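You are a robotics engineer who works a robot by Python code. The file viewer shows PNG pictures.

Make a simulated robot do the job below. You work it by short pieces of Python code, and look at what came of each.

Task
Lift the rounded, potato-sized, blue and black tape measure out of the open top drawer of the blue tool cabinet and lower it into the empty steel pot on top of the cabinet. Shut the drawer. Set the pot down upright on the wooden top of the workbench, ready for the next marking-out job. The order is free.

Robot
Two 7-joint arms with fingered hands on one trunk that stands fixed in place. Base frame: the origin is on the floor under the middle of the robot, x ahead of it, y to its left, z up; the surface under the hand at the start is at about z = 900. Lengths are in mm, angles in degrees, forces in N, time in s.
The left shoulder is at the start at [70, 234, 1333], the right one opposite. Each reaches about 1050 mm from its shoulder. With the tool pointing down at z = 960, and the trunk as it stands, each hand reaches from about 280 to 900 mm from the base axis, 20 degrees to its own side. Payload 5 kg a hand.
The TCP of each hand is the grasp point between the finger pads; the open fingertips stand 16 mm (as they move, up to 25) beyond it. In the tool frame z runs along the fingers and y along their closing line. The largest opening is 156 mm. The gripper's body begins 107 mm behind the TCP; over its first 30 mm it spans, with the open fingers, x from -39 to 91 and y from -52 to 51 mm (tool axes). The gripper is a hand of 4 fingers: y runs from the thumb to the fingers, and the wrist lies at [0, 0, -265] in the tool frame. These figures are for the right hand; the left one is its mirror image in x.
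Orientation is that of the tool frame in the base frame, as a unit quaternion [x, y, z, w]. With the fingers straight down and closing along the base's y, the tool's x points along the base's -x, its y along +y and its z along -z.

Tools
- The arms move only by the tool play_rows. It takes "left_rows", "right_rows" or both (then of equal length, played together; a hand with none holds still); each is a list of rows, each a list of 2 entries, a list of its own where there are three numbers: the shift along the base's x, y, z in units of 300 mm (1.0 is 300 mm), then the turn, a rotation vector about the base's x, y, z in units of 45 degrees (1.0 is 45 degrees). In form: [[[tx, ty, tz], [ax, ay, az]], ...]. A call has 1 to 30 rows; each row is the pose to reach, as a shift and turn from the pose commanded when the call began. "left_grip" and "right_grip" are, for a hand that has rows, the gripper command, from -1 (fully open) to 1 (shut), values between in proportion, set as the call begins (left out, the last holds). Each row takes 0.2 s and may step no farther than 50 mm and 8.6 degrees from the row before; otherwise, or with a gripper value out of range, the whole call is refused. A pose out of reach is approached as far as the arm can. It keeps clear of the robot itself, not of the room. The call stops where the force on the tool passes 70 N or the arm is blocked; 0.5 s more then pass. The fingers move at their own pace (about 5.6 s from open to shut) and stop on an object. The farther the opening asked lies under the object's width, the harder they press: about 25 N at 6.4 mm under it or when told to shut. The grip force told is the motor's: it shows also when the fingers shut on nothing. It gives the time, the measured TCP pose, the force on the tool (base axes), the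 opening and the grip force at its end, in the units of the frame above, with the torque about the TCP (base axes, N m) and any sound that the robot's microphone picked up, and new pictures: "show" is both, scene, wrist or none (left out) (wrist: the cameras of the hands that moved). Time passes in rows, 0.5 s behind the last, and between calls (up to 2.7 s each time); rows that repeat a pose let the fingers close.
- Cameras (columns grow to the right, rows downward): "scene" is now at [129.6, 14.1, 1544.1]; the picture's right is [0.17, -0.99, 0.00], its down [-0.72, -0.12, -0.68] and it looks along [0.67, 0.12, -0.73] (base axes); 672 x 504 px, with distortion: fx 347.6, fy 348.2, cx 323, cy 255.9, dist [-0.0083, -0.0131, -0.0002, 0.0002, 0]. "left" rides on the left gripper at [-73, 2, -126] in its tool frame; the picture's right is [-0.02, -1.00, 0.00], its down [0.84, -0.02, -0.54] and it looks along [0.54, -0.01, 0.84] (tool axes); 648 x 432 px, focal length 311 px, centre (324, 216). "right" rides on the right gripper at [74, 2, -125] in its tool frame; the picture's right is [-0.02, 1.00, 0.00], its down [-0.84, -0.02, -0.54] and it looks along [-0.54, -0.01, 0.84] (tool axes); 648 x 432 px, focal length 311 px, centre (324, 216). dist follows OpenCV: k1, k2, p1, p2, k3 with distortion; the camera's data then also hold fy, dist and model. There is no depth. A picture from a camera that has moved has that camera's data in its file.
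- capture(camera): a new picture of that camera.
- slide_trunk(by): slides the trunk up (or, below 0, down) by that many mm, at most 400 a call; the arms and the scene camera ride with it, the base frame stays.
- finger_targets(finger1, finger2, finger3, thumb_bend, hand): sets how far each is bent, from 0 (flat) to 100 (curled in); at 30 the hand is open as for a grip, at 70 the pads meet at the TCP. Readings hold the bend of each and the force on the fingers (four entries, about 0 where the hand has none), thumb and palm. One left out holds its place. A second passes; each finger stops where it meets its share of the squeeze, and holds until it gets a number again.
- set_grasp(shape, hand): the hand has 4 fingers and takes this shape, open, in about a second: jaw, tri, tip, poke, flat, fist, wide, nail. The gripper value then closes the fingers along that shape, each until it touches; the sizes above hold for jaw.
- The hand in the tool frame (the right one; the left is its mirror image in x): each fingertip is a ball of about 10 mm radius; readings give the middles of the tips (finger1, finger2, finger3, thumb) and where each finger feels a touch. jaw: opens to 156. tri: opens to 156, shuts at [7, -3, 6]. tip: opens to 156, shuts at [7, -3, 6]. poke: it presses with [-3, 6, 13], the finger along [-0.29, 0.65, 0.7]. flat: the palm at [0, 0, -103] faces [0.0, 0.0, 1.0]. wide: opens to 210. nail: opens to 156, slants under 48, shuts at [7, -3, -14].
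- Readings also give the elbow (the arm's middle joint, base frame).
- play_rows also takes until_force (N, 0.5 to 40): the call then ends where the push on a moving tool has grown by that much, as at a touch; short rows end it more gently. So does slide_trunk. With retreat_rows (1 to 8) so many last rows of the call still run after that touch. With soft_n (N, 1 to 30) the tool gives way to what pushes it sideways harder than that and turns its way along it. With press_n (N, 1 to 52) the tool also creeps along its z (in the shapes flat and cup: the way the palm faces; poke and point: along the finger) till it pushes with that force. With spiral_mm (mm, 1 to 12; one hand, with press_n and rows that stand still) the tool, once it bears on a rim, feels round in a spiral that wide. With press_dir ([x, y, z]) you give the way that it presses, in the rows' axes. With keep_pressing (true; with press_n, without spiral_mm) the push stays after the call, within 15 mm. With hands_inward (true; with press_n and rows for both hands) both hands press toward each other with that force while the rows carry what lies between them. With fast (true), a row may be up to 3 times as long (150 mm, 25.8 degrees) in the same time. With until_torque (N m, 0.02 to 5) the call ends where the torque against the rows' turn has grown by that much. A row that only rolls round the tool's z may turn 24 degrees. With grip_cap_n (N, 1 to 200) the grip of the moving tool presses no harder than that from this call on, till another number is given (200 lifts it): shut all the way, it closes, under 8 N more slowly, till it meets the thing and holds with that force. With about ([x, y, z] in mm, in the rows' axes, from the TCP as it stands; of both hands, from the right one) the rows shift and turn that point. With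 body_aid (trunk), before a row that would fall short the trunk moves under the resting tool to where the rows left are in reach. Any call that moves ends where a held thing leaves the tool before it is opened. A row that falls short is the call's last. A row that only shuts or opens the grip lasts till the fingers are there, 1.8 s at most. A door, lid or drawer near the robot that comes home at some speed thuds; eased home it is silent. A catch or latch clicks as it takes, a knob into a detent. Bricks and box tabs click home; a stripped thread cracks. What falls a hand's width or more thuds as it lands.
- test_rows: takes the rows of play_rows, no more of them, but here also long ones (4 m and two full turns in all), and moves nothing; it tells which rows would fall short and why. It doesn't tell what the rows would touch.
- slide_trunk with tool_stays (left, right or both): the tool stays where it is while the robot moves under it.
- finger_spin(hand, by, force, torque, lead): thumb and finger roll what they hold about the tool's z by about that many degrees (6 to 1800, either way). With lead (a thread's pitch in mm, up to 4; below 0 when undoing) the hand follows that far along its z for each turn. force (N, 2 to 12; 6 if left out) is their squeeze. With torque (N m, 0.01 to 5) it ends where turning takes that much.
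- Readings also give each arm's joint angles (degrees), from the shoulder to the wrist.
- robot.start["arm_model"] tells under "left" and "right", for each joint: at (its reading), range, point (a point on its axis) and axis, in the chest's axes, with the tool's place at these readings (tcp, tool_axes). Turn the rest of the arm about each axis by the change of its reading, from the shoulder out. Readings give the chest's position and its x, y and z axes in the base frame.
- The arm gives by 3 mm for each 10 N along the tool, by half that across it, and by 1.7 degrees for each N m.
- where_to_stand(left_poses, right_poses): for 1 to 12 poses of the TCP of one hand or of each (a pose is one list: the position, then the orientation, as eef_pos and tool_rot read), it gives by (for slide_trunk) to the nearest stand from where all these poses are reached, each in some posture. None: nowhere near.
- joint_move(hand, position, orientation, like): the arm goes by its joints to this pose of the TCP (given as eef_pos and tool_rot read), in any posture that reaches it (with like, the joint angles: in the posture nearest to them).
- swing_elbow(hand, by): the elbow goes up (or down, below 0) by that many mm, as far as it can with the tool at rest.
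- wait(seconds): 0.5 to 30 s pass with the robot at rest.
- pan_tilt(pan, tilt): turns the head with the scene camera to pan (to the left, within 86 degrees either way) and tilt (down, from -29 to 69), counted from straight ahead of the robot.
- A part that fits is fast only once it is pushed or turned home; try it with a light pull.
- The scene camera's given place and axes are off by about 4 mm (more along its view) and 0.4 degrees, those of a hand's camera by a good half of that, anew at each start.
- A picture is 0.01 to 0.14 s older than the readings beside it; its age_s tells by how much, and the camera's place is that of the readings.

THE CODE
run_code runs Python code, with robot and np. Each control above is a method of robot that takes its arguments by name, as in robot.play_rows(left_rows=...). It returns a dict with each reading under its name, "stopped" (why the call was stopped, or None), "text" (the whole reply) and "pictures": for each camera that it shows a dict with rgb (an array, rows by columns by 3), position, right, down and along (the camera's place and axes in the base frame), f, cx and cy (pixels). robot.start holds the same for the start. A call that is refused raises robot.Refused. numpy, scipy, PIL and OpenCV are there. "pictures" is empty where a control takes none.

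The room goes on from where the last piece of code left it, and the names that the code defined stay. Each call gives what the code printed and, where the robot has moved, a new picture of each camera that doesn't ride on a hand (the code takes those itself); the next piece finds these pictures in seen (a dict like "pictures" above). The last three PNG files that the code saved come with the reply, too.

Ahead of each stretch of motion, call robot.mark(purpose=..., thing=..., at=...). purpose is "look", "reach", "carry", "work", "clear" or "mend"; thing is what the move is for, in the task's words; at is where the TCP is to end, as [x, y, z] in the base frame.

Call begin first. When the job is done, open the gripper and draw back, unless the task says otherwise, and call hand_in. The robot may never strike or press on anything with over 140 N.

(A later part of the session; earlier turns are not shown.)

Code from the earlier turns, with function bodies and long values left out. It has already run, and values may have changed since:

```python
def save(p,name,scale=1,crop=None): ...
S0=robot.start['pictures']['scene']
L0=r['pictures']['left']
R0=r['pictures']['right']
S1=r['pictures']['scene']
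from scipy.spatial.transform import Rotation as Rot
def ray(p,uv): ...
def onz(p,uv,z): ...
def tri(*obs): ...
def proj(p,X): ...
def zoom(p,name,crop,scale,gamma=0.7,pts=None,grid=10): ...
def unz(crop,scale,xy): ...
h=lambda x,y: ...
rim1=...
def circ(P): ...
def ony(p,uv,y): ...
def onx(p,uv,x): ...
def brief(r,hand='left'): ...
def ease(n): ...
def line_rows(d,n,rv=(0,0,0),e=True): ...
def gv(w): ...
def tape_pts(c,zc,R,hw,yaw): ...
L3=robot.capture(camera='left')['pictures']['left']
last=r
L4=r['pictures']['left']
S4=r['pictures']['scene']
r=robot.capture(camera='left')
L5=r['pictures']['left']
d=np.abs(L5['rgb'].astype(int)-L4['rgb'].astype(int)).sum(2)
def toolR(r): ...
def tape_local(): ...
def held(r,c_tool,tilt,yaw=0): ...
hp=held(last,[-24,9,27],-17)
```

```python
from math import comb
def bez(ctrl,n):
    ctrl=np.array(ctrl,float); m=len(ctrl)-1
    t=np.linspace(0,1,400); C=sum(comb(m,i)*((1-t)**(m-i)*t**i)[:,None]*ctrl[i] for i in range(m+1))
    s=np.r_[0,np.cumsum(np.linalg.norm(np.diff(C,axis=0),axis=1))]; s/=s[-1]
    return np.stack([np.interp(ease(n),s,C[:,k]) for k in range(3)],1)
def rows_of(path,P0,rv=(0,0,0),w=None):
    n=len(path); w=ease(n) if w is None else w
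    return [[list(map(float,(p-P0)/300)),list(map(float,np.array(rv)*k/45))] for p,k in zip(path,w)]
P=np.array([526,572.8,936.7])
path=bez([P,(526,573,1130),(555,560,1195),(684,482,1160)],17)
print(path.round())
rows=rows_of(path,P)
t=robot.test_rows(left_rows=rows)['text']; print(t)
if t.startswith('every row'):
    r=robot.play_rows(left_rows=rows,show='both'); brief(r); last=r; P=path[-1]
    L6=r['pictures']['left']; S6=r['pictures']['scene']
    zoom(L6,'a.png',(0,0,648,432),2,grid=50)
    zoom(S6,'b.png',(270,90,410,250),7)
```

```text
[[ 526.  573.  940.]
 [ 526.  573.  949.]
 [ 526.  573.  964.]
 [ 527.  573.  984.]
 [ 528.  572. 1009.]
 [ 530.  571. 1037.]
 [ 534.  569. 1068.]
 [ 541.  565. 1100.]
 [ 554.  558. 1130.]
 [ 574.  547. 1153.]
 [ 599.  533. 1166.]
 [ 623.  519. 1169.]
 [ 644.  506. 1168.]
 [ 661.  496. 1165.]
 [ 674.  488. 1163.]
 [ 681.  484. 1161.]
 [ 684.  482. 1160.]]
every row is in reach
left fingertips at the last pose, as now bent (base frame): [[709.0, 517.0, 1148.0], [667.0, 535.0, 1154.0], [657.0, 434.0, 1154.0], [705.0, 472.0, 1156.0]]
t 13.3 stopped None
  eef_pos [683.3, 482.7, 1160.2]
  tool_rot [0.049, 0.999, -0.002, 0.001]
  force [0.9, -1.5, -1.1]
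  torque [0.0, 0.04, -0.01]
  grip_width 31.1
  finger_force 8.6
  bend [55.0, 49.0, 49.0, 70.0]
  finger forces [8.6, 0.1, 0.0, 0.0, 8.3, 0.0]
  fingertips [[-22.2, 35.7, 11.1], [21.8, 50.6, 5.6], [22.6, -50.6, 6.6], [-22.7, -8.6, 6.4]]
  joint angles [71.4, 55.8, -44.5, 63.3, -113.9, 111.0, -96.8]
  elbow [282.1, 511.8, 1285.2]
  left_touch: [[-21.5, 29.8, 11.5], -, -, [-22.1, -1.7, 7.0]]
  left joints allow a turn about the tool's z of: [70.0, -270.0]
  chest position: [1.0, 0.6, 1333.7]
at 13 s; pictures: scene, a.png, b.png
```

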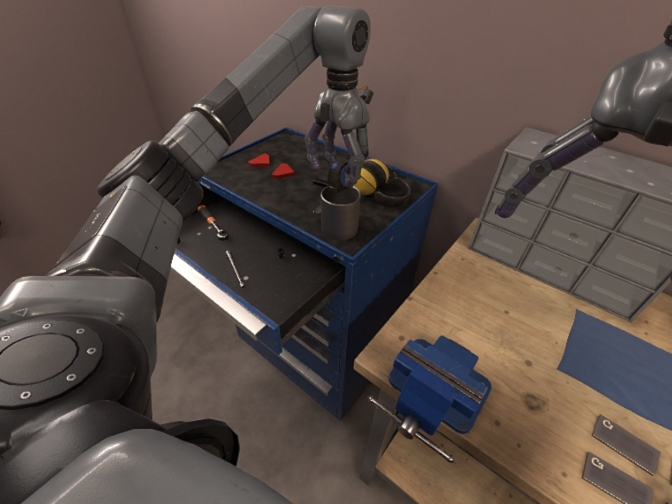

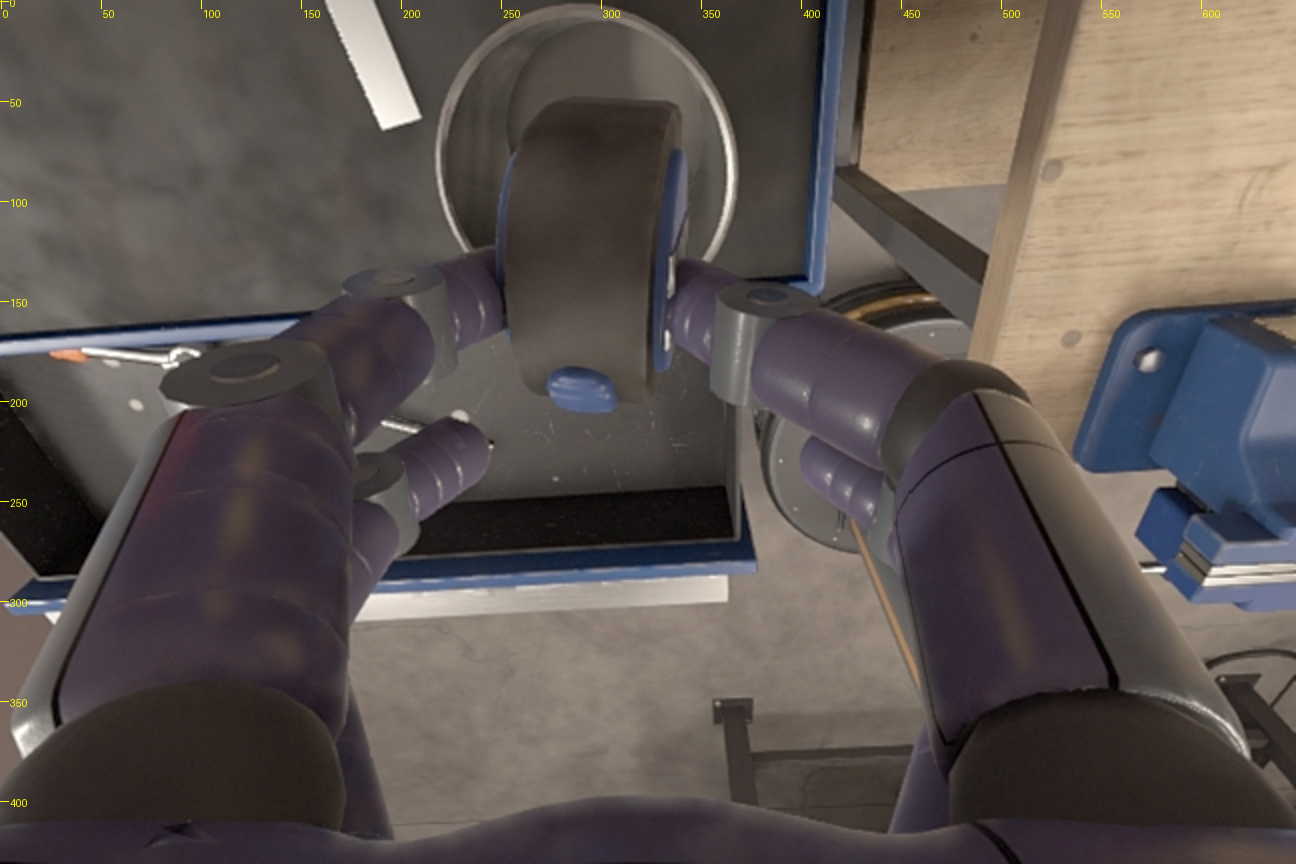

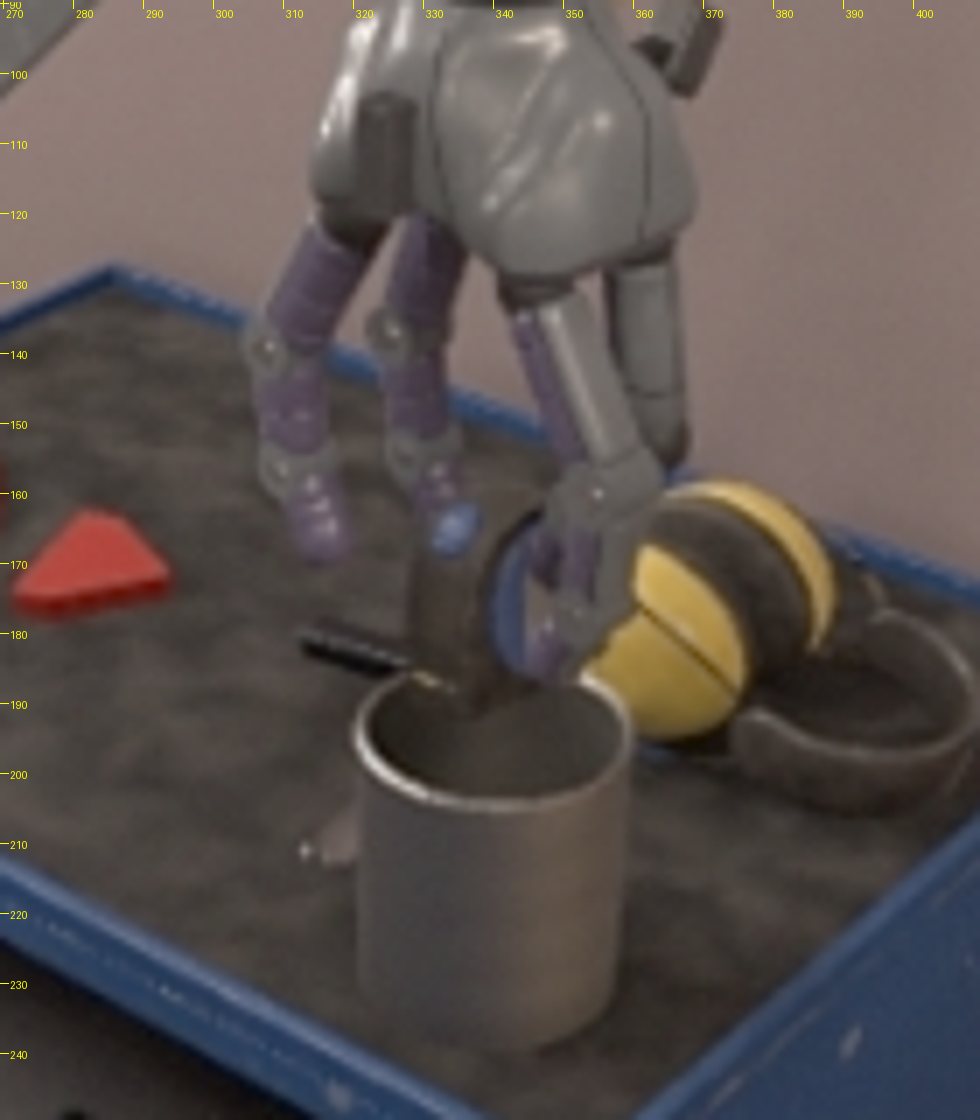

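```python
rim6=[h(*p) for p in [(468,248),(448,208),(438,160),(447,108),(478,55),(525,18),(580,6),(635,18),(682,55),(717,110),(732,170),(727,215),(710,255)]]
for z in (1065,1070,1075,1080,1085):
    print(z,circ(np.array([onz(L6,p,z) for p in rim6])),circ(np.array([onz(S1,p,z) for p in rim1])))
bot6=[h(*p) for p in [(508,130),(512,90),(530,55),(562,28),(600,19)]]
for z in (960,970,980): print(z,circ(np.array([onz(L6,p,z) for p in bot6])),[onz(L6,p,z).round(1)[:2] for p in (bot6[0],bot6[-1])])
print('cab corner',tri((L6,h(821,290)),(S1,(352,258.5)),(S0,(199.5,249))))
print('blade',tri((L6,h(384,130)),(S1,(314.5,211.5)),(S0,(138.5,215))))
print('bench spot',tri((L6,h(1051,170)),(R0,h(899,290)),(S0,h(541,533))), tri((L6,h(1071,338)),(R0,h(874,160)),(S0,h(521,647)),(S1,h(803,677))))
hp=held(last,[-24.5,11,26.5],-8)
print(hp.mean(0),hp[-4:])
zoom(L6,'a.png',(200,0,400,230),5,pts=hp,gamma=0.6)
zoom(S6,'b.png',(310,150,370,215),14,pts=hp,gamma=0.5)
def totool(r,X): return toolR(r).inv().apply(np.array(X)-r['left_eef_pos'])
def ontx(p,r,uv,x):
    o,d=ray(p,uv); o=totool(r,o); d=toolR(r).inv().apply(d); return (o+d*(x-o[0])/d[0]).round(1)
for n,p,x in [('j2',(246,366),-33),('j3',(393,277),-31),('tj3',(767,296),-31),('tj2',(948,428),-22)]: print(n,ontx(L6,last,h(*p),x))
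```

```text
1065 (array([715. , 501.5]), np.float64(48.8), 0.42) (array([720., 504.]), np.float64(49.3), 0.54)
1070 (array([716., 501.]), np.float64(47.7), 0.42) (array([713.7, 499.4]), np.float64(48.8), 0.53)
1075 (array([716.9, 500.4]), np.float64(46.6), 0.41) (array([707.5, 494.8]), np.float64(48.3), 0.53)
1080 (array([717.9, 499.9]), np.float64(45.5), 0.4) (array([701.3, 490.1]), np.float64(47.8), 0.52)
1085 (array([718.8, 499.4]), np.float64(44.4), 0.39) (array([695. , 485.5]), np.float64(47.3), 0.52)
960 (array([716.1, 501.1]), np.float64(46.1), 0.06) [array([721.8, 546.9]), array([762.1, 498.1])]
970 (array([717.4, 500.4]), np.float64(44.7), 0.06) [array([722.9, 544.7]), array([762. , 497.4])]
980 (array([718.6, 499.7]), np.float64(43.3), 0.05) [array([724. , 542.6]), array([761.8, 496.8])]
cab corner (array([633.7, 394. , 966.7]), [0.4, 1.7, 2.0])
blade (array([727.6, 602.3, 961.2]), [2.8, 2.8, 0.0])
bench spot (array([670. , 242.8, 893.5]), [2.1, 0.7, 2.2]) (array([548.9, 207.1, 886. ]), [11.4, 10.7, 35.3, 15.5])
[ 709.46401772  490.95380834 1132.86772703] [[ 672.29726428  476.77251484 1100.85371307]
 [ 674.82353945  502.38088397 1097.13492776]
 [ 736.98513132  470.41173368 1100.99626505]
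 [ 739.51140649  496.02010281 1097.27747974]]
j2 [-33.   57.8 -47.5]
j3 [-31.   52.5  -4.3]
tj3 [-31.  -21.8 -10.4]
tj2 [-22.  -46.5 -42.8]
at 13 s; pictures: a.png, b.png
```

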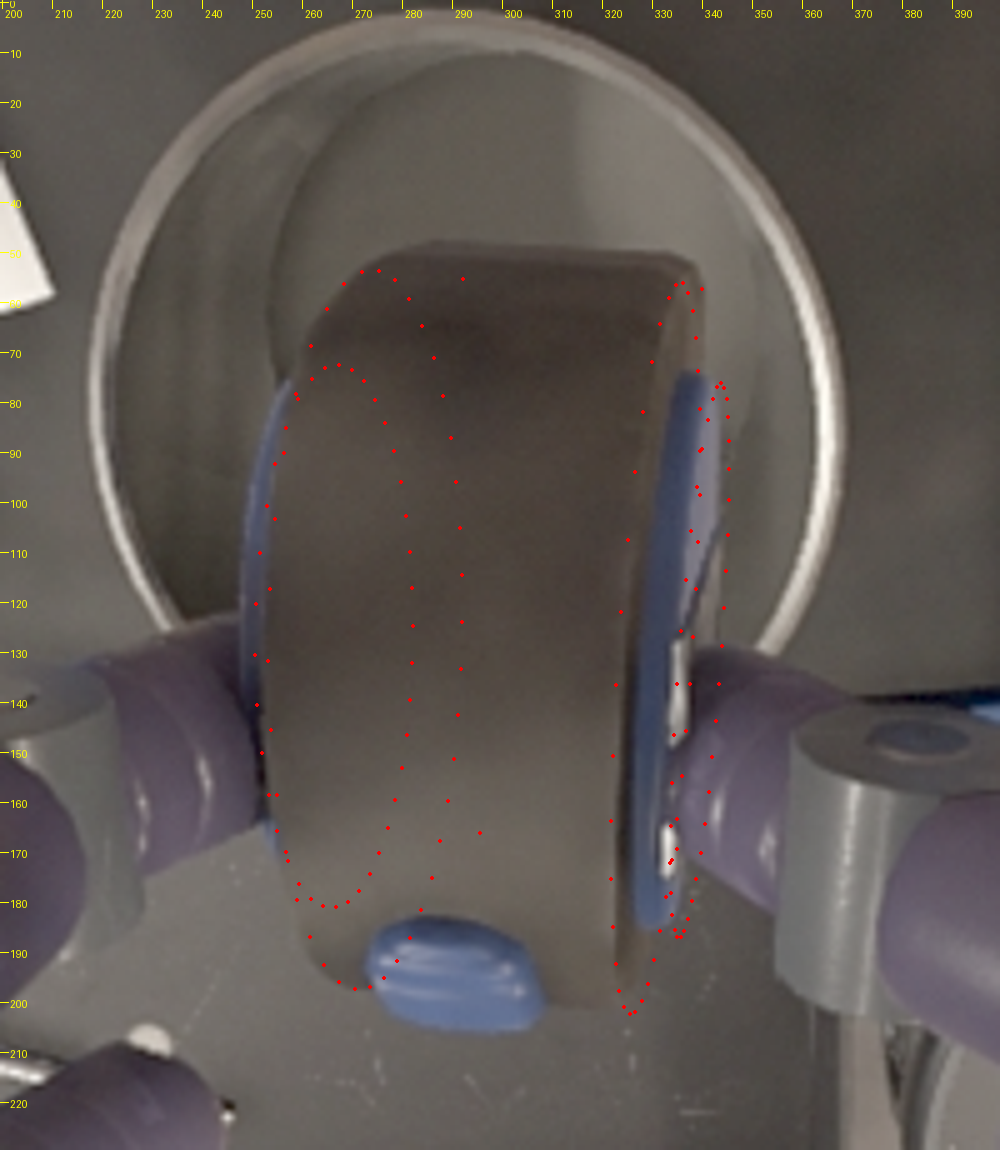

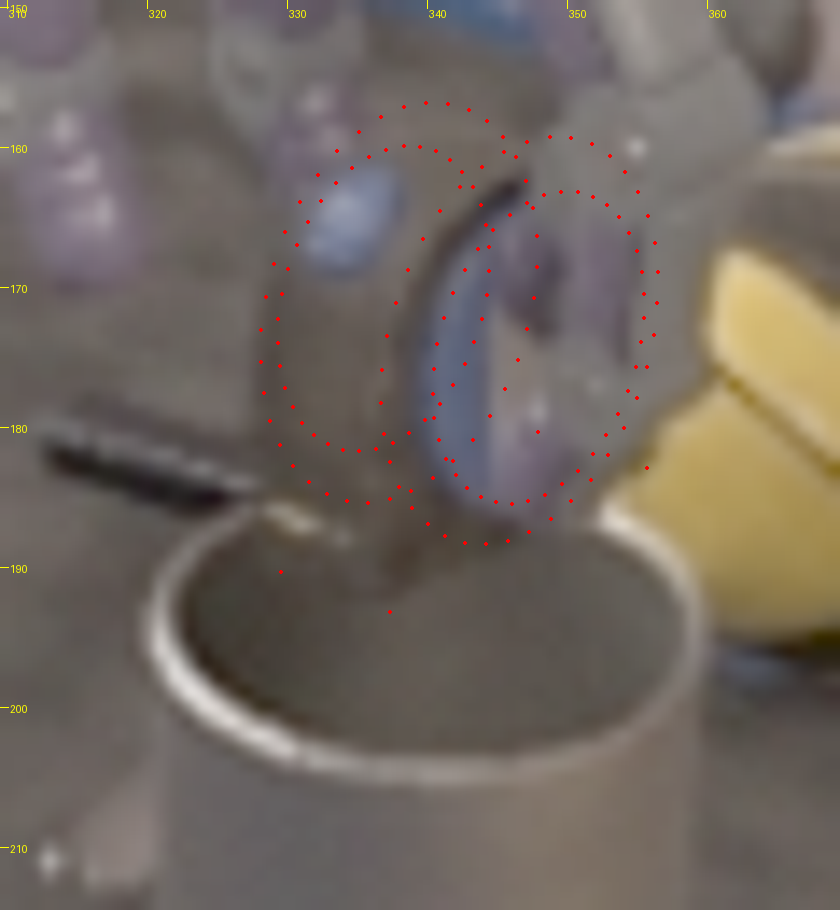

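```python
robot.mark(purpose="carry", thing="blue and black tape measure", at=[689,489,1068])
G=np.array([689.3,489,1068.])
path=bez([P,(690,490,1150),(689.3,489,1140),(689.3,489,1130),G],12)
print(path.round(1))
r=robot.play_rows(left_rows=rows_of(path,P),until_force=3,show='both'); brief(r); last=r; P=G
L7=r['pictures']['left']; S7=r['pictures']['scene']
zoom(L7,'a.png',(0,0,648,432),2,grid=50)
zoom(S7,'b.png',(290,140,390,250),10)
```

```text
[[ 684.7  482.9 1158.8]
 [ 686.4  485.2 1155.1]
 [ 688.2  487.6 1148.3]
 [ 689.1  488.7 1138.7]
 [ 689.3  489.  1127.3]
 [ 689.3  489.  1115.1]
 [ 689.3  489.  1102.9]
 [ 689.3  489.  1091.6]
 [ 689.3  489.  1081.8]
 [ 689.3  489.  1074.3]
 [ 689.3  489.  1069.6]
 [ 689.3  489.  1068. ]]
t 17.8 stopped None
  eef_pos [690.1, 486.1, 1069.3]
  tool_rot [0.049, 0.999, -0.001, 0.001]
  force [-0.8, 0.3, -2.8]
  torque [-0.02, 0.07, 0.01]
  grip_width 31.1
  finger_force 8.6
  bend [55.0, 49.0, 49.0, 70.0]
  finger forces [8.6, 0.1, 0.0, 0.0, 8.3, 0.0]
  fingertips [[-22.0, 37.4, 11.2], [21.8, 50.6, 5.6], [22.6, -50.6, 6.6], [-22.7, -8.6, 6.4]]
  joint angles [63.8, 56.4, -46.0, 62.7, -112.9, 102.0, -97.3]
  elbow [274.2, 513.0, 1262.6]
  left_touch: [[-22.1, 30.4, 10.9], -, -, [-22.6, -2.7, 7.4]]
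  left joints allow a turn about the tool's z of: [70.0, -280.0]
  chest position: [0.9, 0.5, 1333.7]
at 18 s; pictures: scene, a.png, b.png
```

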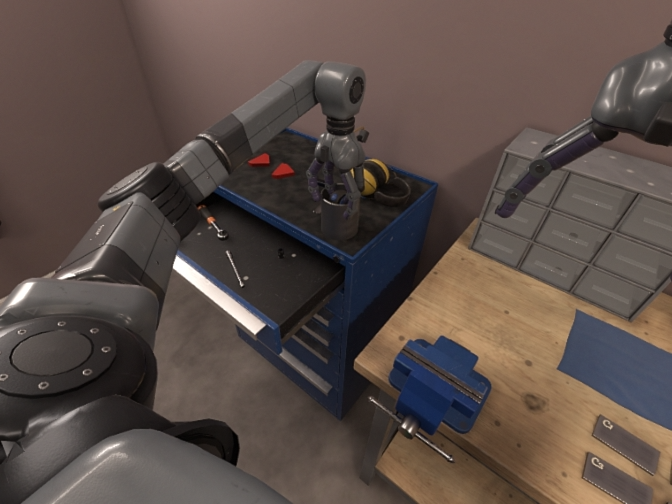

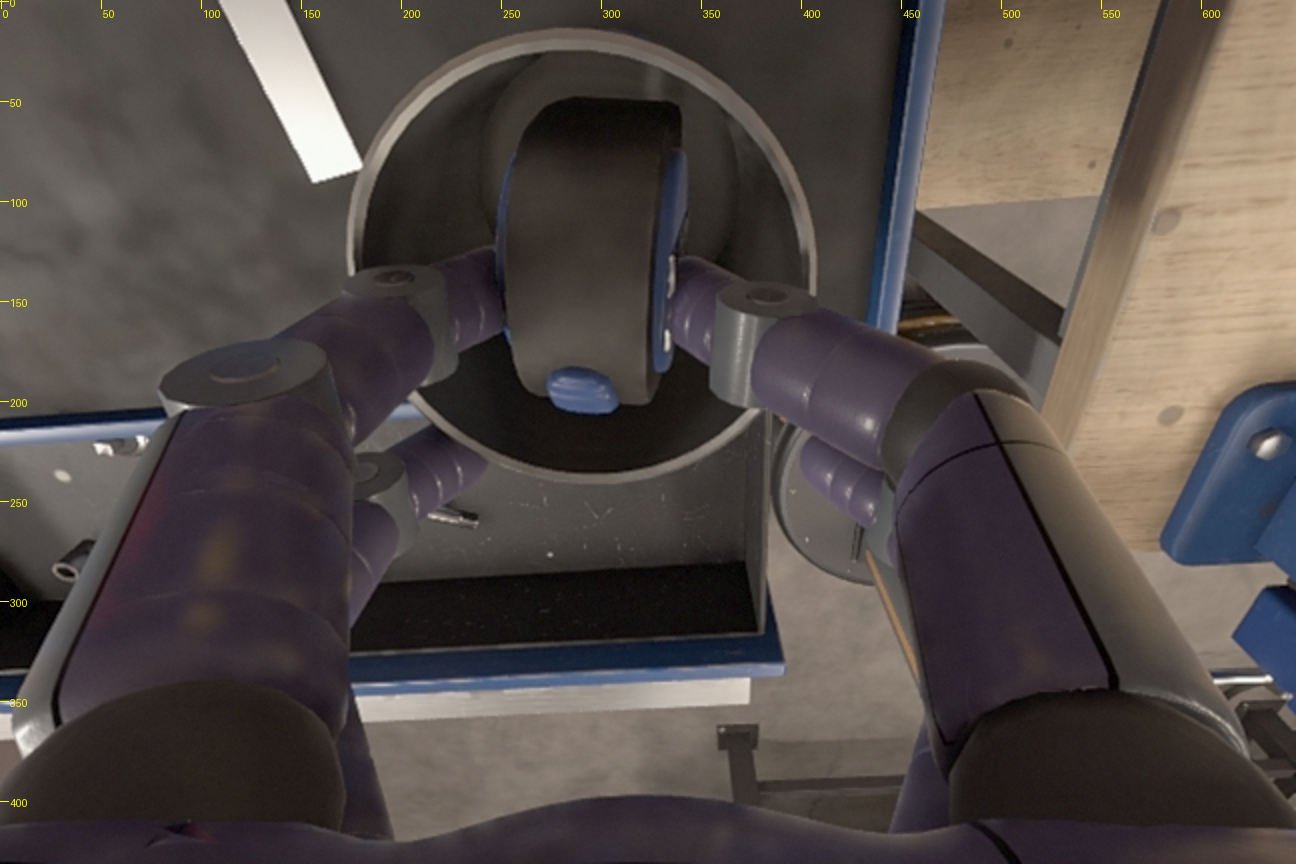

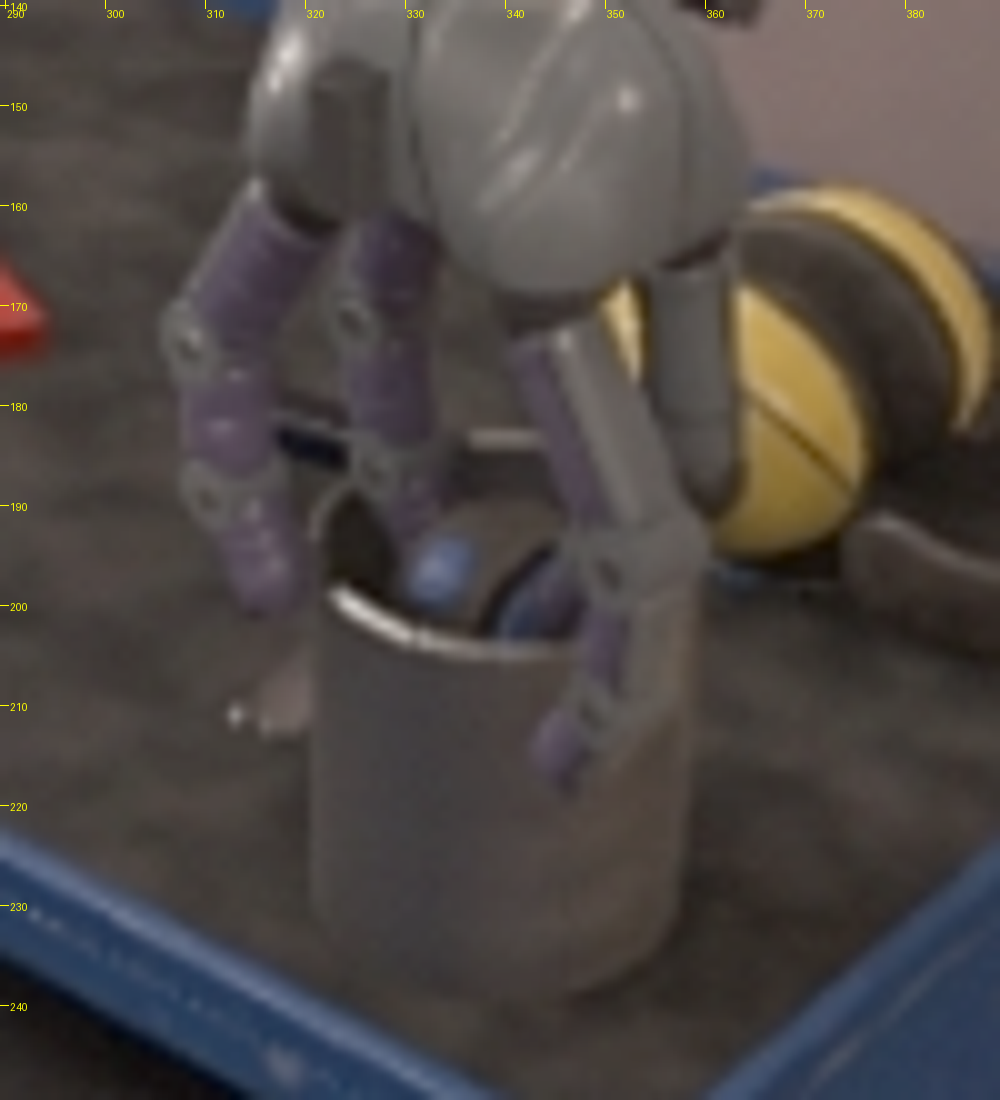

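```python
rim7=[h(*p) for p in [(354,250),(365,180),(400,120),(450,75),(510,48),(575,39),(640,48),(700,78),(755,128),(793,190),(810,265),(745,422),(690,458),(640,474),(585,478),(525,467),(465,440),(420,405)]]
for z in (1064,1066,1068,1070,1072):
    c=circ(np.array([onz(L7,p,z) for p in rim7])); print(z,c,circ(np.array([onz(L6,p,z) for p in rim6])),totool(last,[*c[0],z]).round(1))
bot7=[h(*p) for p in [(495,232),(483,185),(484,140),(502,95),(540,60),(727,135),(737,185),(730,232),(715,260)]]
for z in (955,960,965,970,980): print(z,circ(np.array([onz(L7,p,z) for p in bot7])))
print('bench spots',tri((L7,h(1167,221)),(L6,h(1051,170)),(R0,h(899,290)),(S0,h(541,533))), tri((L7,h(1171,415)),(L6,h(1071,338)),(R0,h(874,160)),(S1,h(803,677))))
```

```text
1064 (array([713.6, 499.8]), np.float64(49.3), 0.22) (array([714.8, 501.6]), np.float64(49.0), 0.43) [-22.   15.9   5.3]
1066 (array([714.3, 499.5]), np.float64(48.6), 0.21) (array([715.2, 501.4]), np.float64(48.6), 0.42) [-22.8  15.7   3.3]
1068 (array([715.1, 499.2]), np.float64(47.8), 0.21) (array([715.6, 501.2]), np.float64(48.1), 0.42) [-23.6  15.5   1.3]
1070 (array([715.8, 499. ]), np.float64(47.1), 0.21) (array([716., 501.]), np.float64(47.7), 0.42) [-24.3  15.4  -0.7]
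1072 (array([716.6, 498.7]), np.float64(46.3), 0.2) (array([716.3, 500.7]), np.float64(47.2), 0.41) [-25.1  15.1  -2.7]
955 (array([713.8, 499.7]), np.float64(47.0), 0.53)
960 (array([714.8, 499.3]), np.float64(46.1), 0.52)
965 (array([715.8, 499. ]), np.float64(45.1), 0.51)
970 (array([716.8, 498.6]), np.float64(44.1), 0.5)
980 (array([718.9, 497.9]), np.float64(42.2), 0.47)
bench spots (array([669.4, 242.7, 894.3]), [1.0, 2.3, 0.7, 2.2]) (array([558.3, 201.3, 896. ]), [0.6, 1.2, 2.3, 2.1])
at 18 s; pictures: none, as the robot has not moved
```

```python
robot.mark(purpose="clear", thing="blue and black tape measure", at=[689,489,1068])
r=robot.finger_targets(finger1=56,thumb_bend=65,hand='left'); brief(r); last=r
L8=robot.capture(camera='left')['pictures']['left']
zoom(L8,'a.png',(0,0,648,432),2,grid=50,gamma=0.55)
```

```text
t 19.1 stopped None
  eef_pos [687.6, 488.1, 1069.4]
  tool_rot [0.049, 0.999, -0.001, 0.001]
  force [0.0, 1.2, 1.0]
  torque [0.0, -0.04, -0.01]
  grip_width 39.3
  finger_force 0.7
  bend [56.0, 49.0, 49.0, 68.0]
  finger forces [0.0, 0.0, 0.0, 0.0, 0.9, 0.0]
  fingertips [[-21.6, 37.0, 5.4], [21.8, 50.6, 5.6], [22.6, -50.6, 6.6], [-21.8, -18.1, 8.2]]
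  joint angles [63.6, 56.6, -45.9, 62.8, -112.8, 101.8, -97.3]
  elbow [272.3, 516.5, 1259.3]
  left_mean force: [-0.1, 0.49, -0.06]
  left_touch: [-, -, -, [-22.2, -32.8, -0.7]]
  right_mean force: [-0.05, 0.03, 0.03]
  chest position: [0.5, 0.4, 1333.7]
at 19 s; pictures: scene, a.png
```

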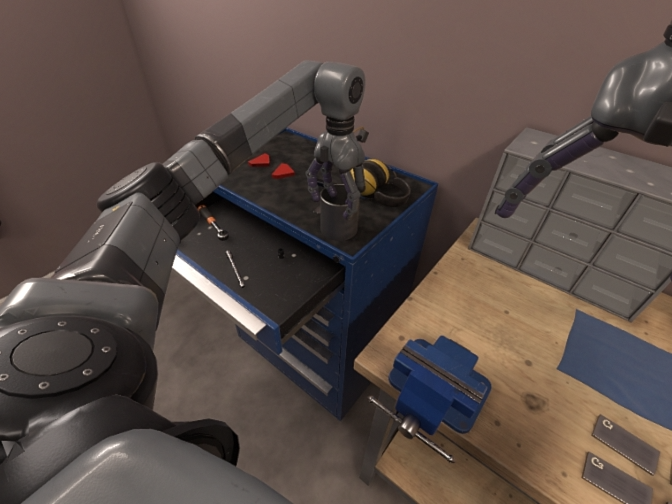

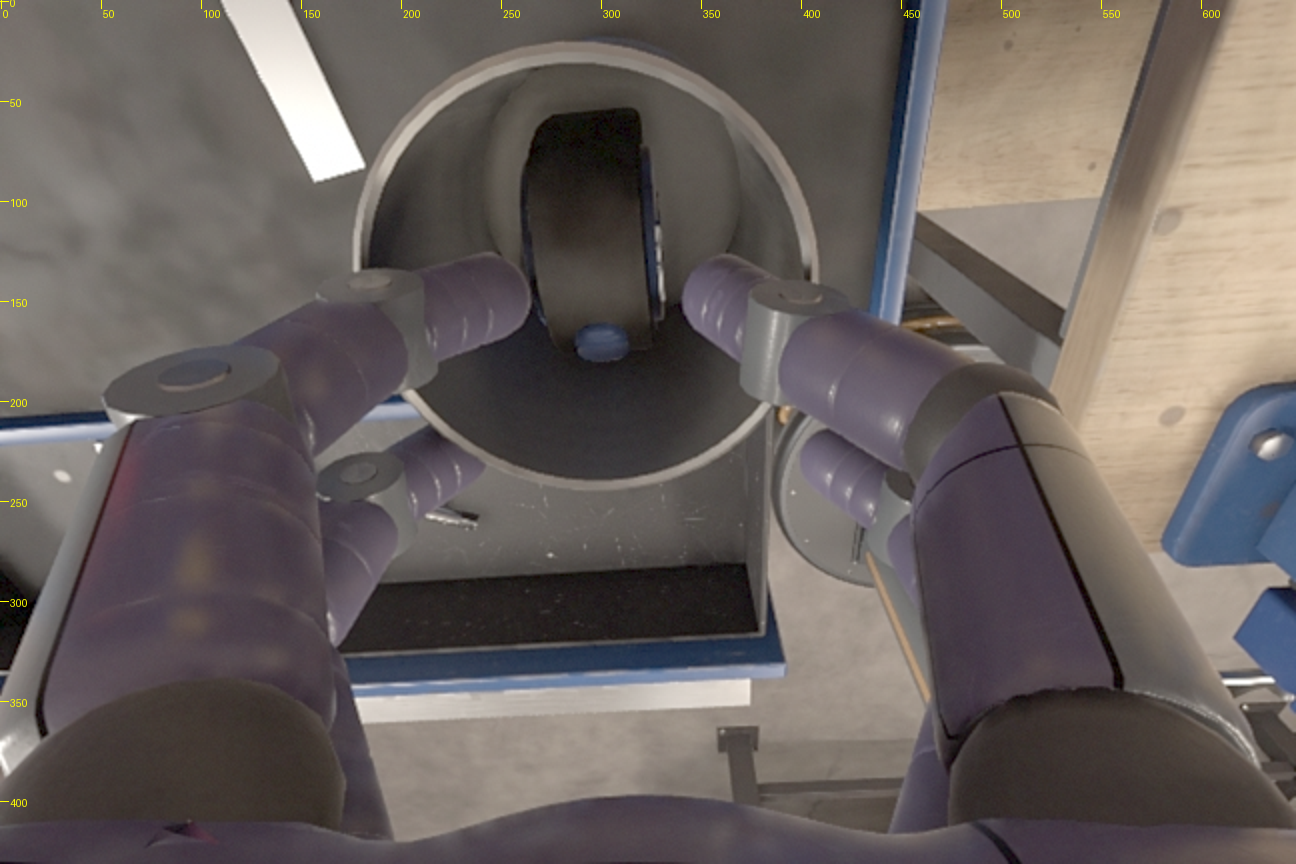

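```python
print('handle',tri((L8,h(750,703)),(L0,h(856,278)),(S1,(254.5,333.7))), 'lip bottom',onx(S1,(256,340),350))
print('front top',tri((L8,h(786,674)),(L0,(447,118.5)),(S1,(275.3,328.5))))
G=np.array([300,680,893.])
path=bez([P,(689,489,1150),(640,510,1160),(285,690,1130),(298,680,1040),G],20)
print(path.round(), np.linalg.norm(np.diff(path,axis=0),axis=1).max())
w=np.r_[np.zeros(4),ease(16)]
rows=rows_of(path,P,rv=[0,0,5.7],w=w)
t=robot.test_rows(left_rows=rows+[[list((np.array([570,680,893])-P)/300),[0,0,5.7/45]]])['text']; print(t)
```

```text
handle (array([349.2, 440.4, 924.9]), [0.8, 0.8, 0.6]) lip bottom [350.         441.36336449 900.58071052]
front top (array([384.5, 416.1, 927.3]), [0.4, 2.3, 2.1])
[[ 689.  489. 1072.]
 [ 688.  489. 1083.]
 [ 683.  492. 1100.]
 [ 667.  499. 1118.]
 [ 641.  512. 1128.]
 [ 608.  528. 1133.]
 [ 571.  546. 1133.]
 [ 532.  566. 1130.]
 [ 490.  586. 1123.]
 [ 448.  607. 1112.]
 [ 408.  627. 1097.]
 [ 370.  646. 1076.]
 [ 338.  661. 1049.]
 [ 316.  672. 1017.]
 [ 304.  678.  982.]
 [ 300.  680.  952.]
 [ 300.  680.  926.]
 [ 300.  680.  908.]
 [ 300.  680.  897.]
 [ 300.  680.  893.]] 47.95508070111628
every row is in reach
left fingertips at the last pose, as now bent (base frame): [[592.0, 717.0, 887.0], [548.0, 731.0, 887.0], [548.0, 629.0, 887.0], [592.0, 662.0, 885.0]]
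at 19 s; pictures: scene
```

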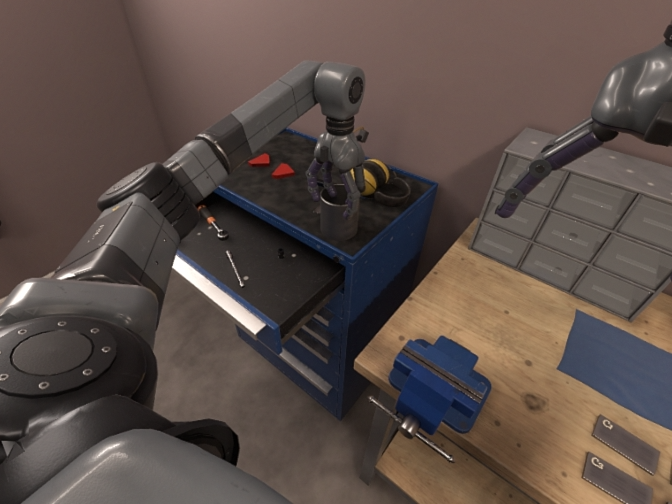

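```python
robot.mark(purpose="reach", thing="open top drawer", at=[300,680,893])
r=robot.play_rows(left_rows=rows,show='both'); brief(r); last=r; P=G
L9=r['pictures']['left']; S9=r['pictures']['scene']
zoom(L9,'a.png',(0,0,648,432),2,grid=50)
zoom(S9,'b.png',(60,110,420,380),3,grid=50)
```

```text
t 23.5 stopped None
  eef_pos [299.1, 679.5, 891.2]
  tool_rot [0.0, 1.0, 0.002, 0.001]
  force [-0.6, 0.6, 0.7]
  torque [-0.03, -0.01, -0.01]
  grip_width 41.3
  finger_force 0.0
  bend [56.0, 49.0, 49.0, 65.0]
  finger forces [0.0, 0.0, 0.0, 0.0, 0.0, 0.0]
  fingertips [[-21.6, 37.0, 5.4], [21.8, 50.6, 5.6], [22.6, -50.6, 6.6], [-22.4, -18.9, 5.9]]
  joint angles [48.3, 115.3, -89.8, 95.4, -73.4, 51.4, -115.7]
  elbow [-20.2, 565.5, 1415.6]
  left joints allow a turn about the tool's z of: [50.0, -360.0]
  chest position: [0.5, 0.5, 1332.8]
at 24 s; pictures: scene, a.png, b.png
```

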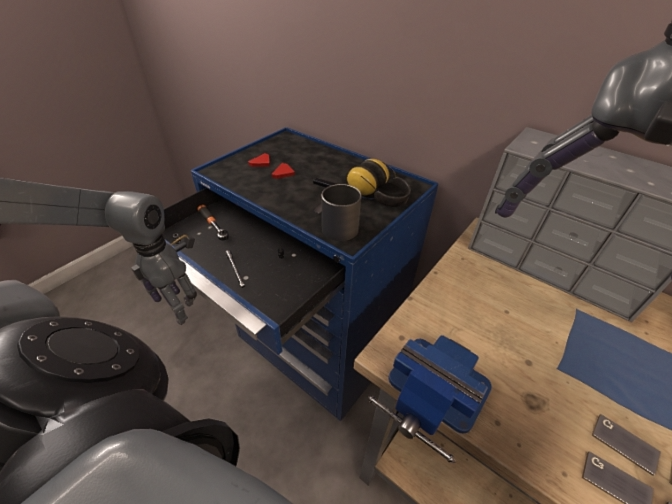

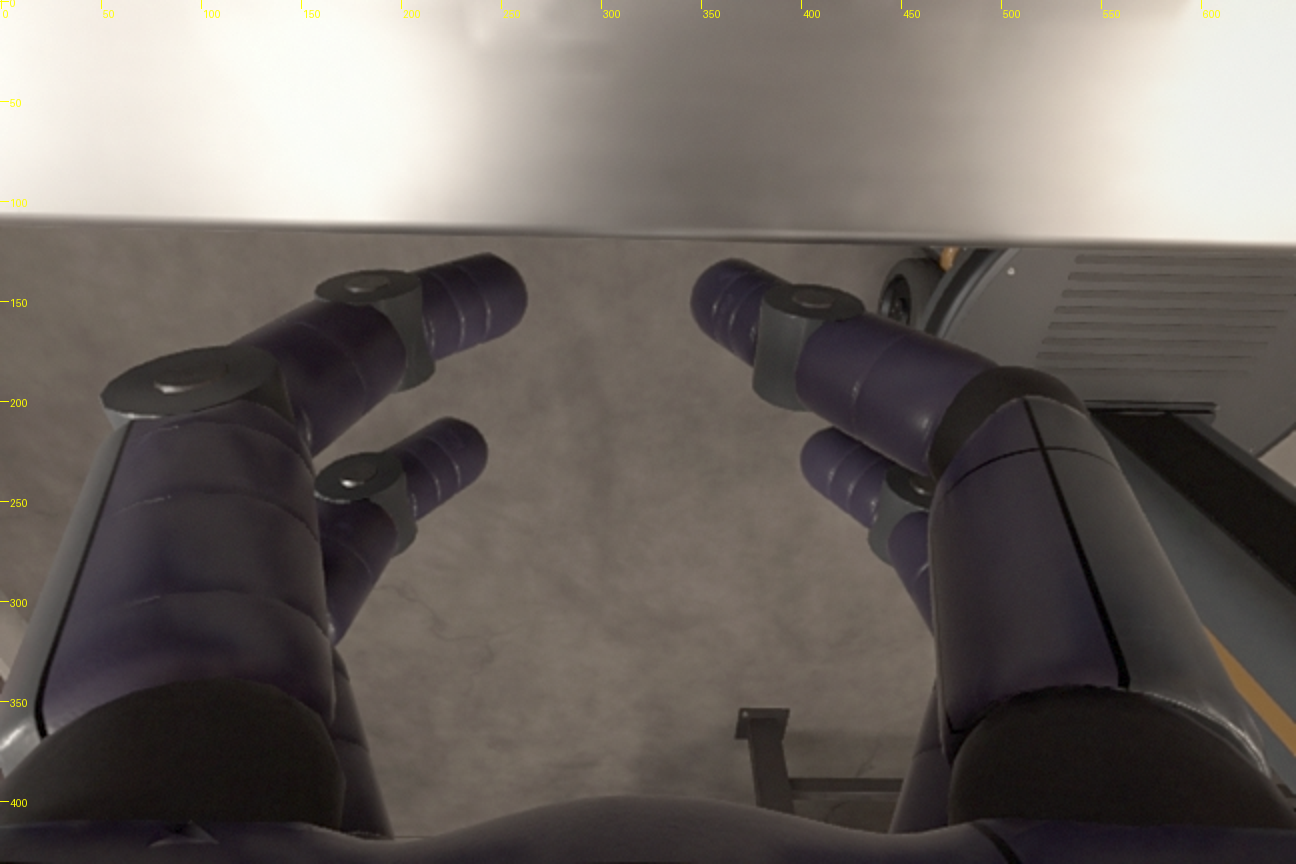

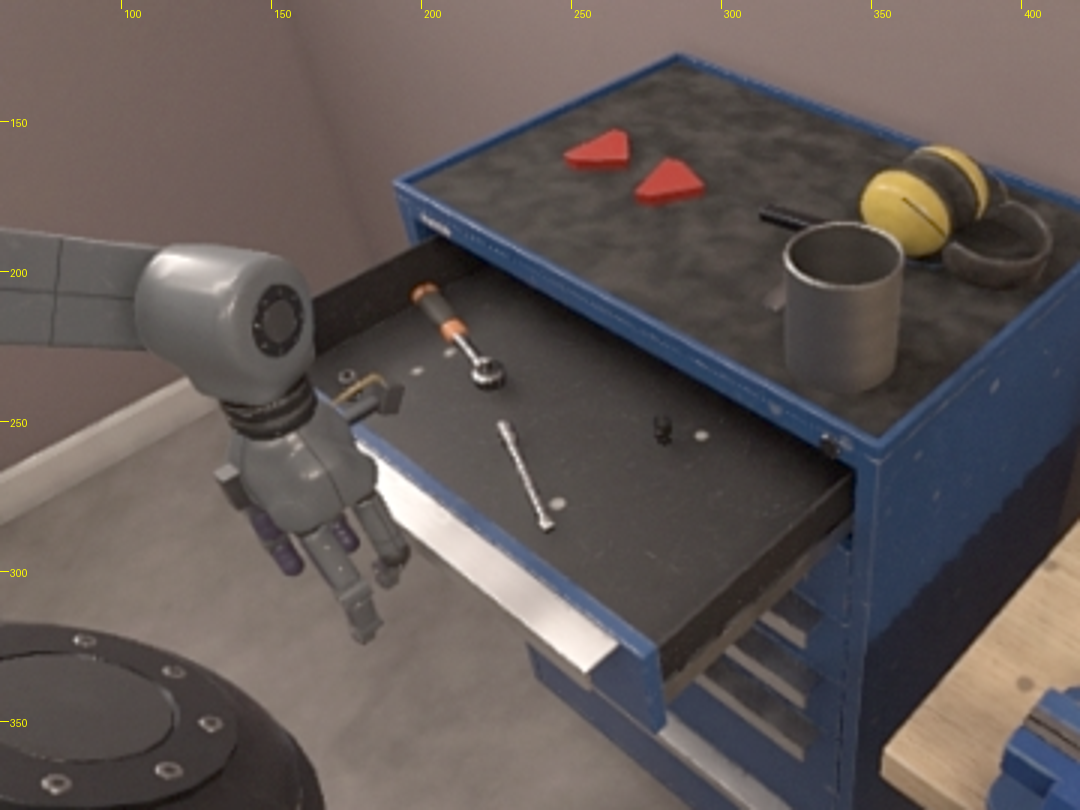

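```python
robot.mark(purpose="work", thing="open top drawer", at=[566,680,893])
r=robot.play_rows(left_rows=line_rows([232,0,0],24),show='both'); brief(r); last=r; P=P+[232,0,0]
L10=r['pictures']['left']; S10=r['pictures']['scene']
zoom(L10,'a.png',(0,0,648,432),2,grid=50)
zoom(S10,'b.png',(180,140,400,380),5,grid=50)
```

```text
t 28.8 stopped None
  eef_pos [530.8, 679.7, 892.3]
  tool_rot [-0.001, 1.0, 0.0, 0.002]
  force [-0.6, 0.0, -0.7]
  torque [-0.03, 0.01, -0.01]
  grip_width 38.7
  finger_force 0.4
  bend [57.0, 49.0, 49.0, 66.0]
  finger forces [0.5, 0.1, 0.0, 0.1, 0.2, 0.1]
  fingertips [[-22.2, 34.8, 5.4], [21.8, 50.6, 5.6], [22.6, -50.6, 6.6], [-21.2, -19.2, 7.1]]
  joint angles [51.8, 81.6, -70.3, 63.3, -86.5, 71.4, -109.8]
  elbow [139.4, 579.4, 1291.4]
  left_touch: [[-33.1, 55.0, -24.3], -, -, -]
  left joints allow a turn about the tool's z of: [60.0, -280.0]
  chest position: [0.4, 0.5, 1332.8]
at 29 s; pictures: scene, a.png, b.png
```

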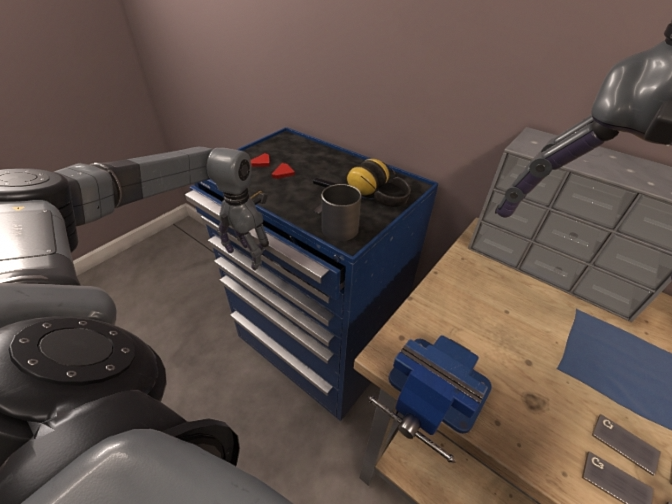

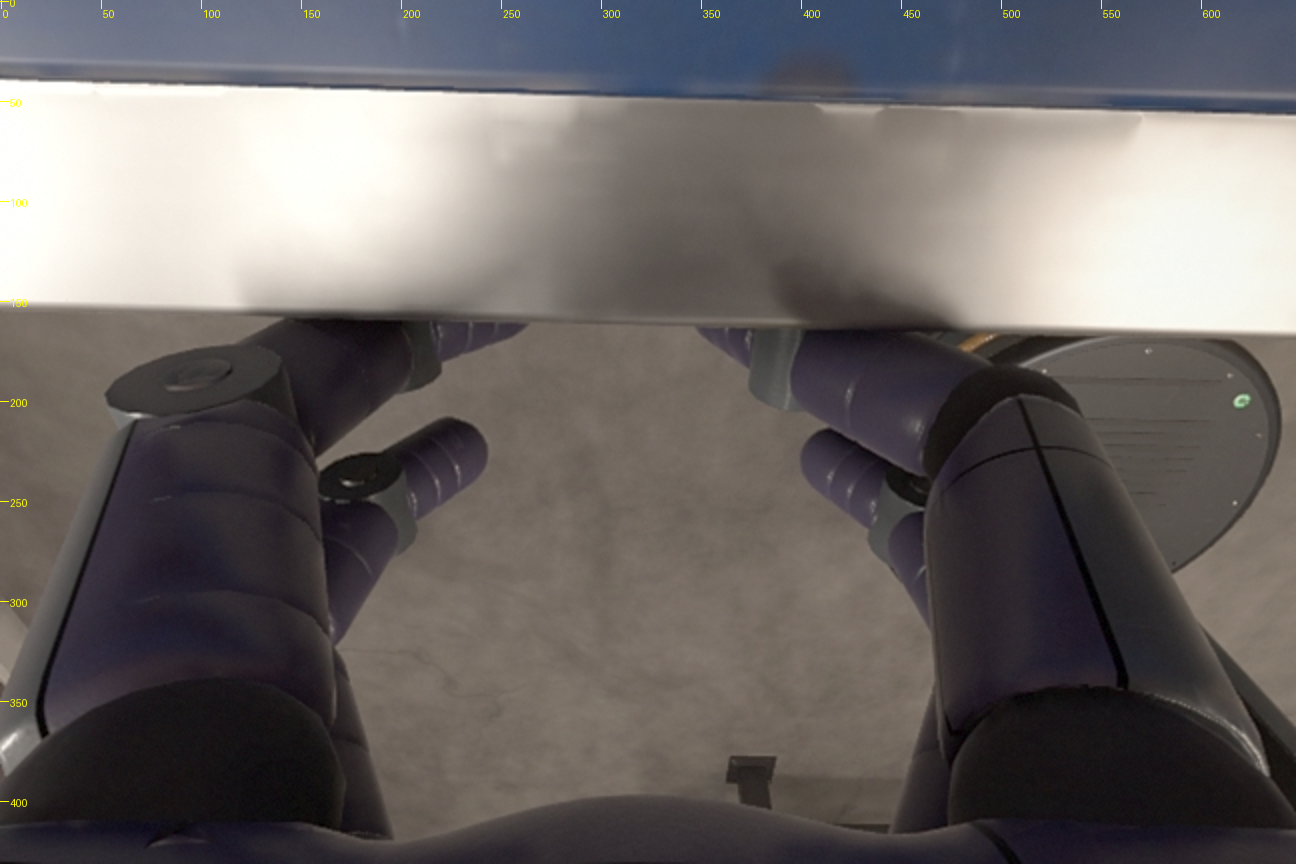

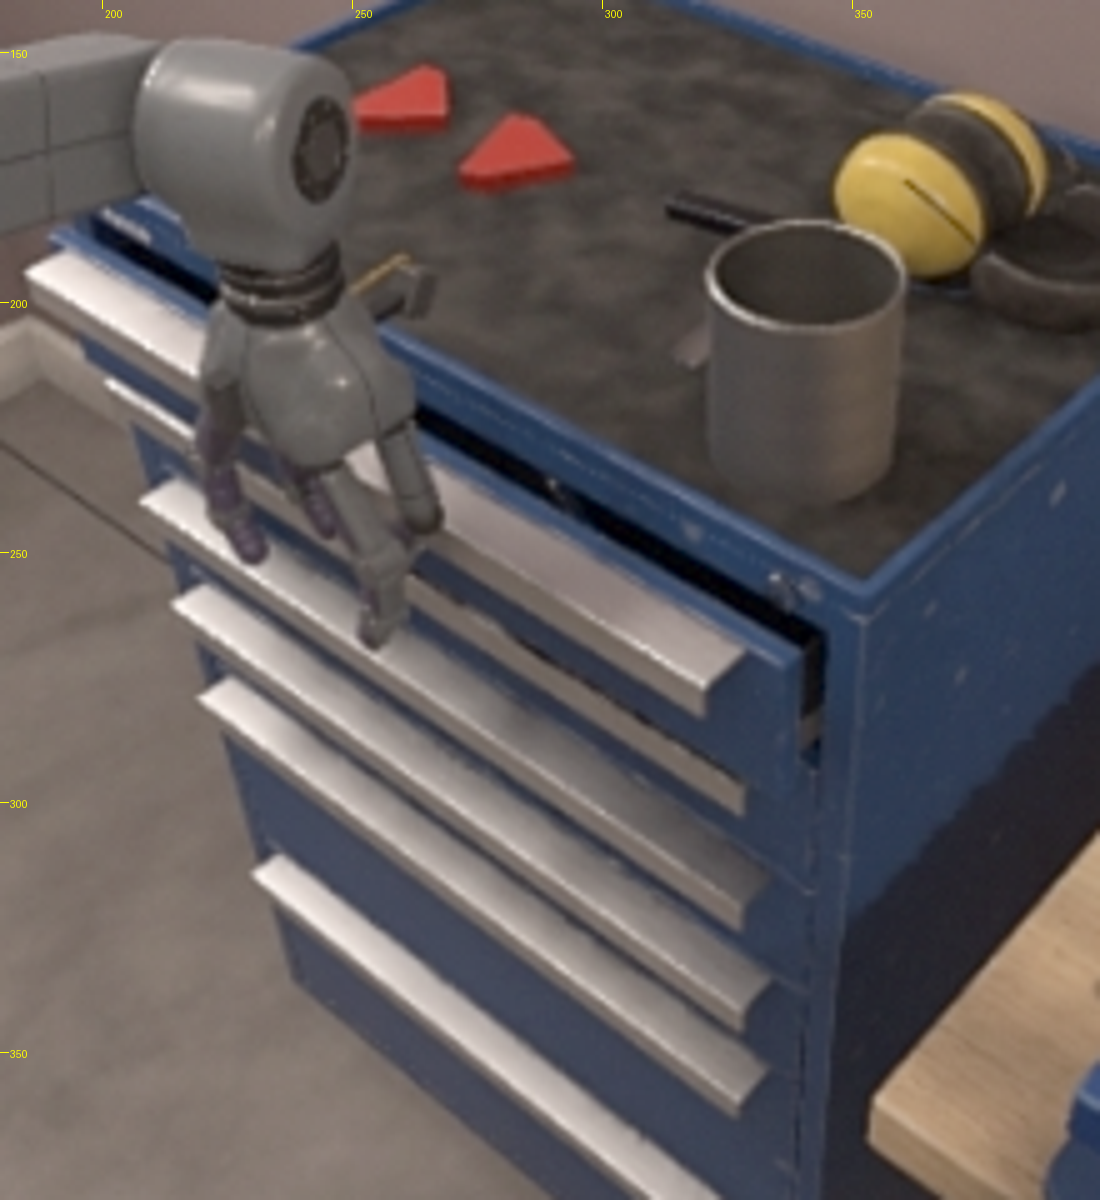

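```python
cc=(180,140,400,380)
for p in [(703,690),(745,789),(742,905),(742,1008)]: print(ony(S10,unz(cc,5,p),441).round(1))
r=robot.play_rows(left_rows=line_rows([42,0,0],14,e=False),until_force=14,show='both'); brief(r); last=r
L11=r['pictures']['left']; S11=r['pictures']['scene']
zoom(L11,'a.png',(0,0,648,432),2,grid=50)
zoom(S11,'b.png',cc,5,grid=50)
```

```text
[565.4 441.  923.6]
[600.2 441.  816.9]
[599.2 441.  712.9]
[600.9 441.  603.6]
t 32.4 stopped stopped in row 14 (left hand): the force on the tool changed by as much as was asked; the commanded pose now lies on the row's line, as far along as the tool got
  eef_pos [563.9, 682.6, 892.4]
  tool_rot [0.0, 1.0, 0.002, 0.002]
  force [-6.0, -0.6, 1.3]
  torque [-0.07, -0.15, 0.03]
  grip_width 40.7
  finger_force 2.7
  bend [56.0, 49.0, 49.0, 65.0]
  finger forces [2.8, 0.0, 0.0, 0.0, 2.4, 0.0]
  fingertips [[-21.8, 37.5, 5.5], [21.8, 50.6, 5.6], [22.6, -50.6, 6.6], [-22.4, -18.9, 6.1]]
  joint angles [56.6, 75.7, -72.2, 55.9, -88.3, 73.1, -111.3]
  elbow [175.3, 565.0, 1275.2]
  left_touch: [[-32.4, 56.0, -23.2], -, -, [-32.3, -36.3, -25.4]]
  left joints allow a turn about the tool's z of: [60.0, -280.0]
  chest position: [-0.9, 0.6, 1333.1]
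  heard: click
  stopped in row 14 (left hand): the force on the tool changed by as much as was asked; the commanded pose now lies on the row's line, as far along as the tool got
at 32 s; pictures: scene, a.png, b.png
```

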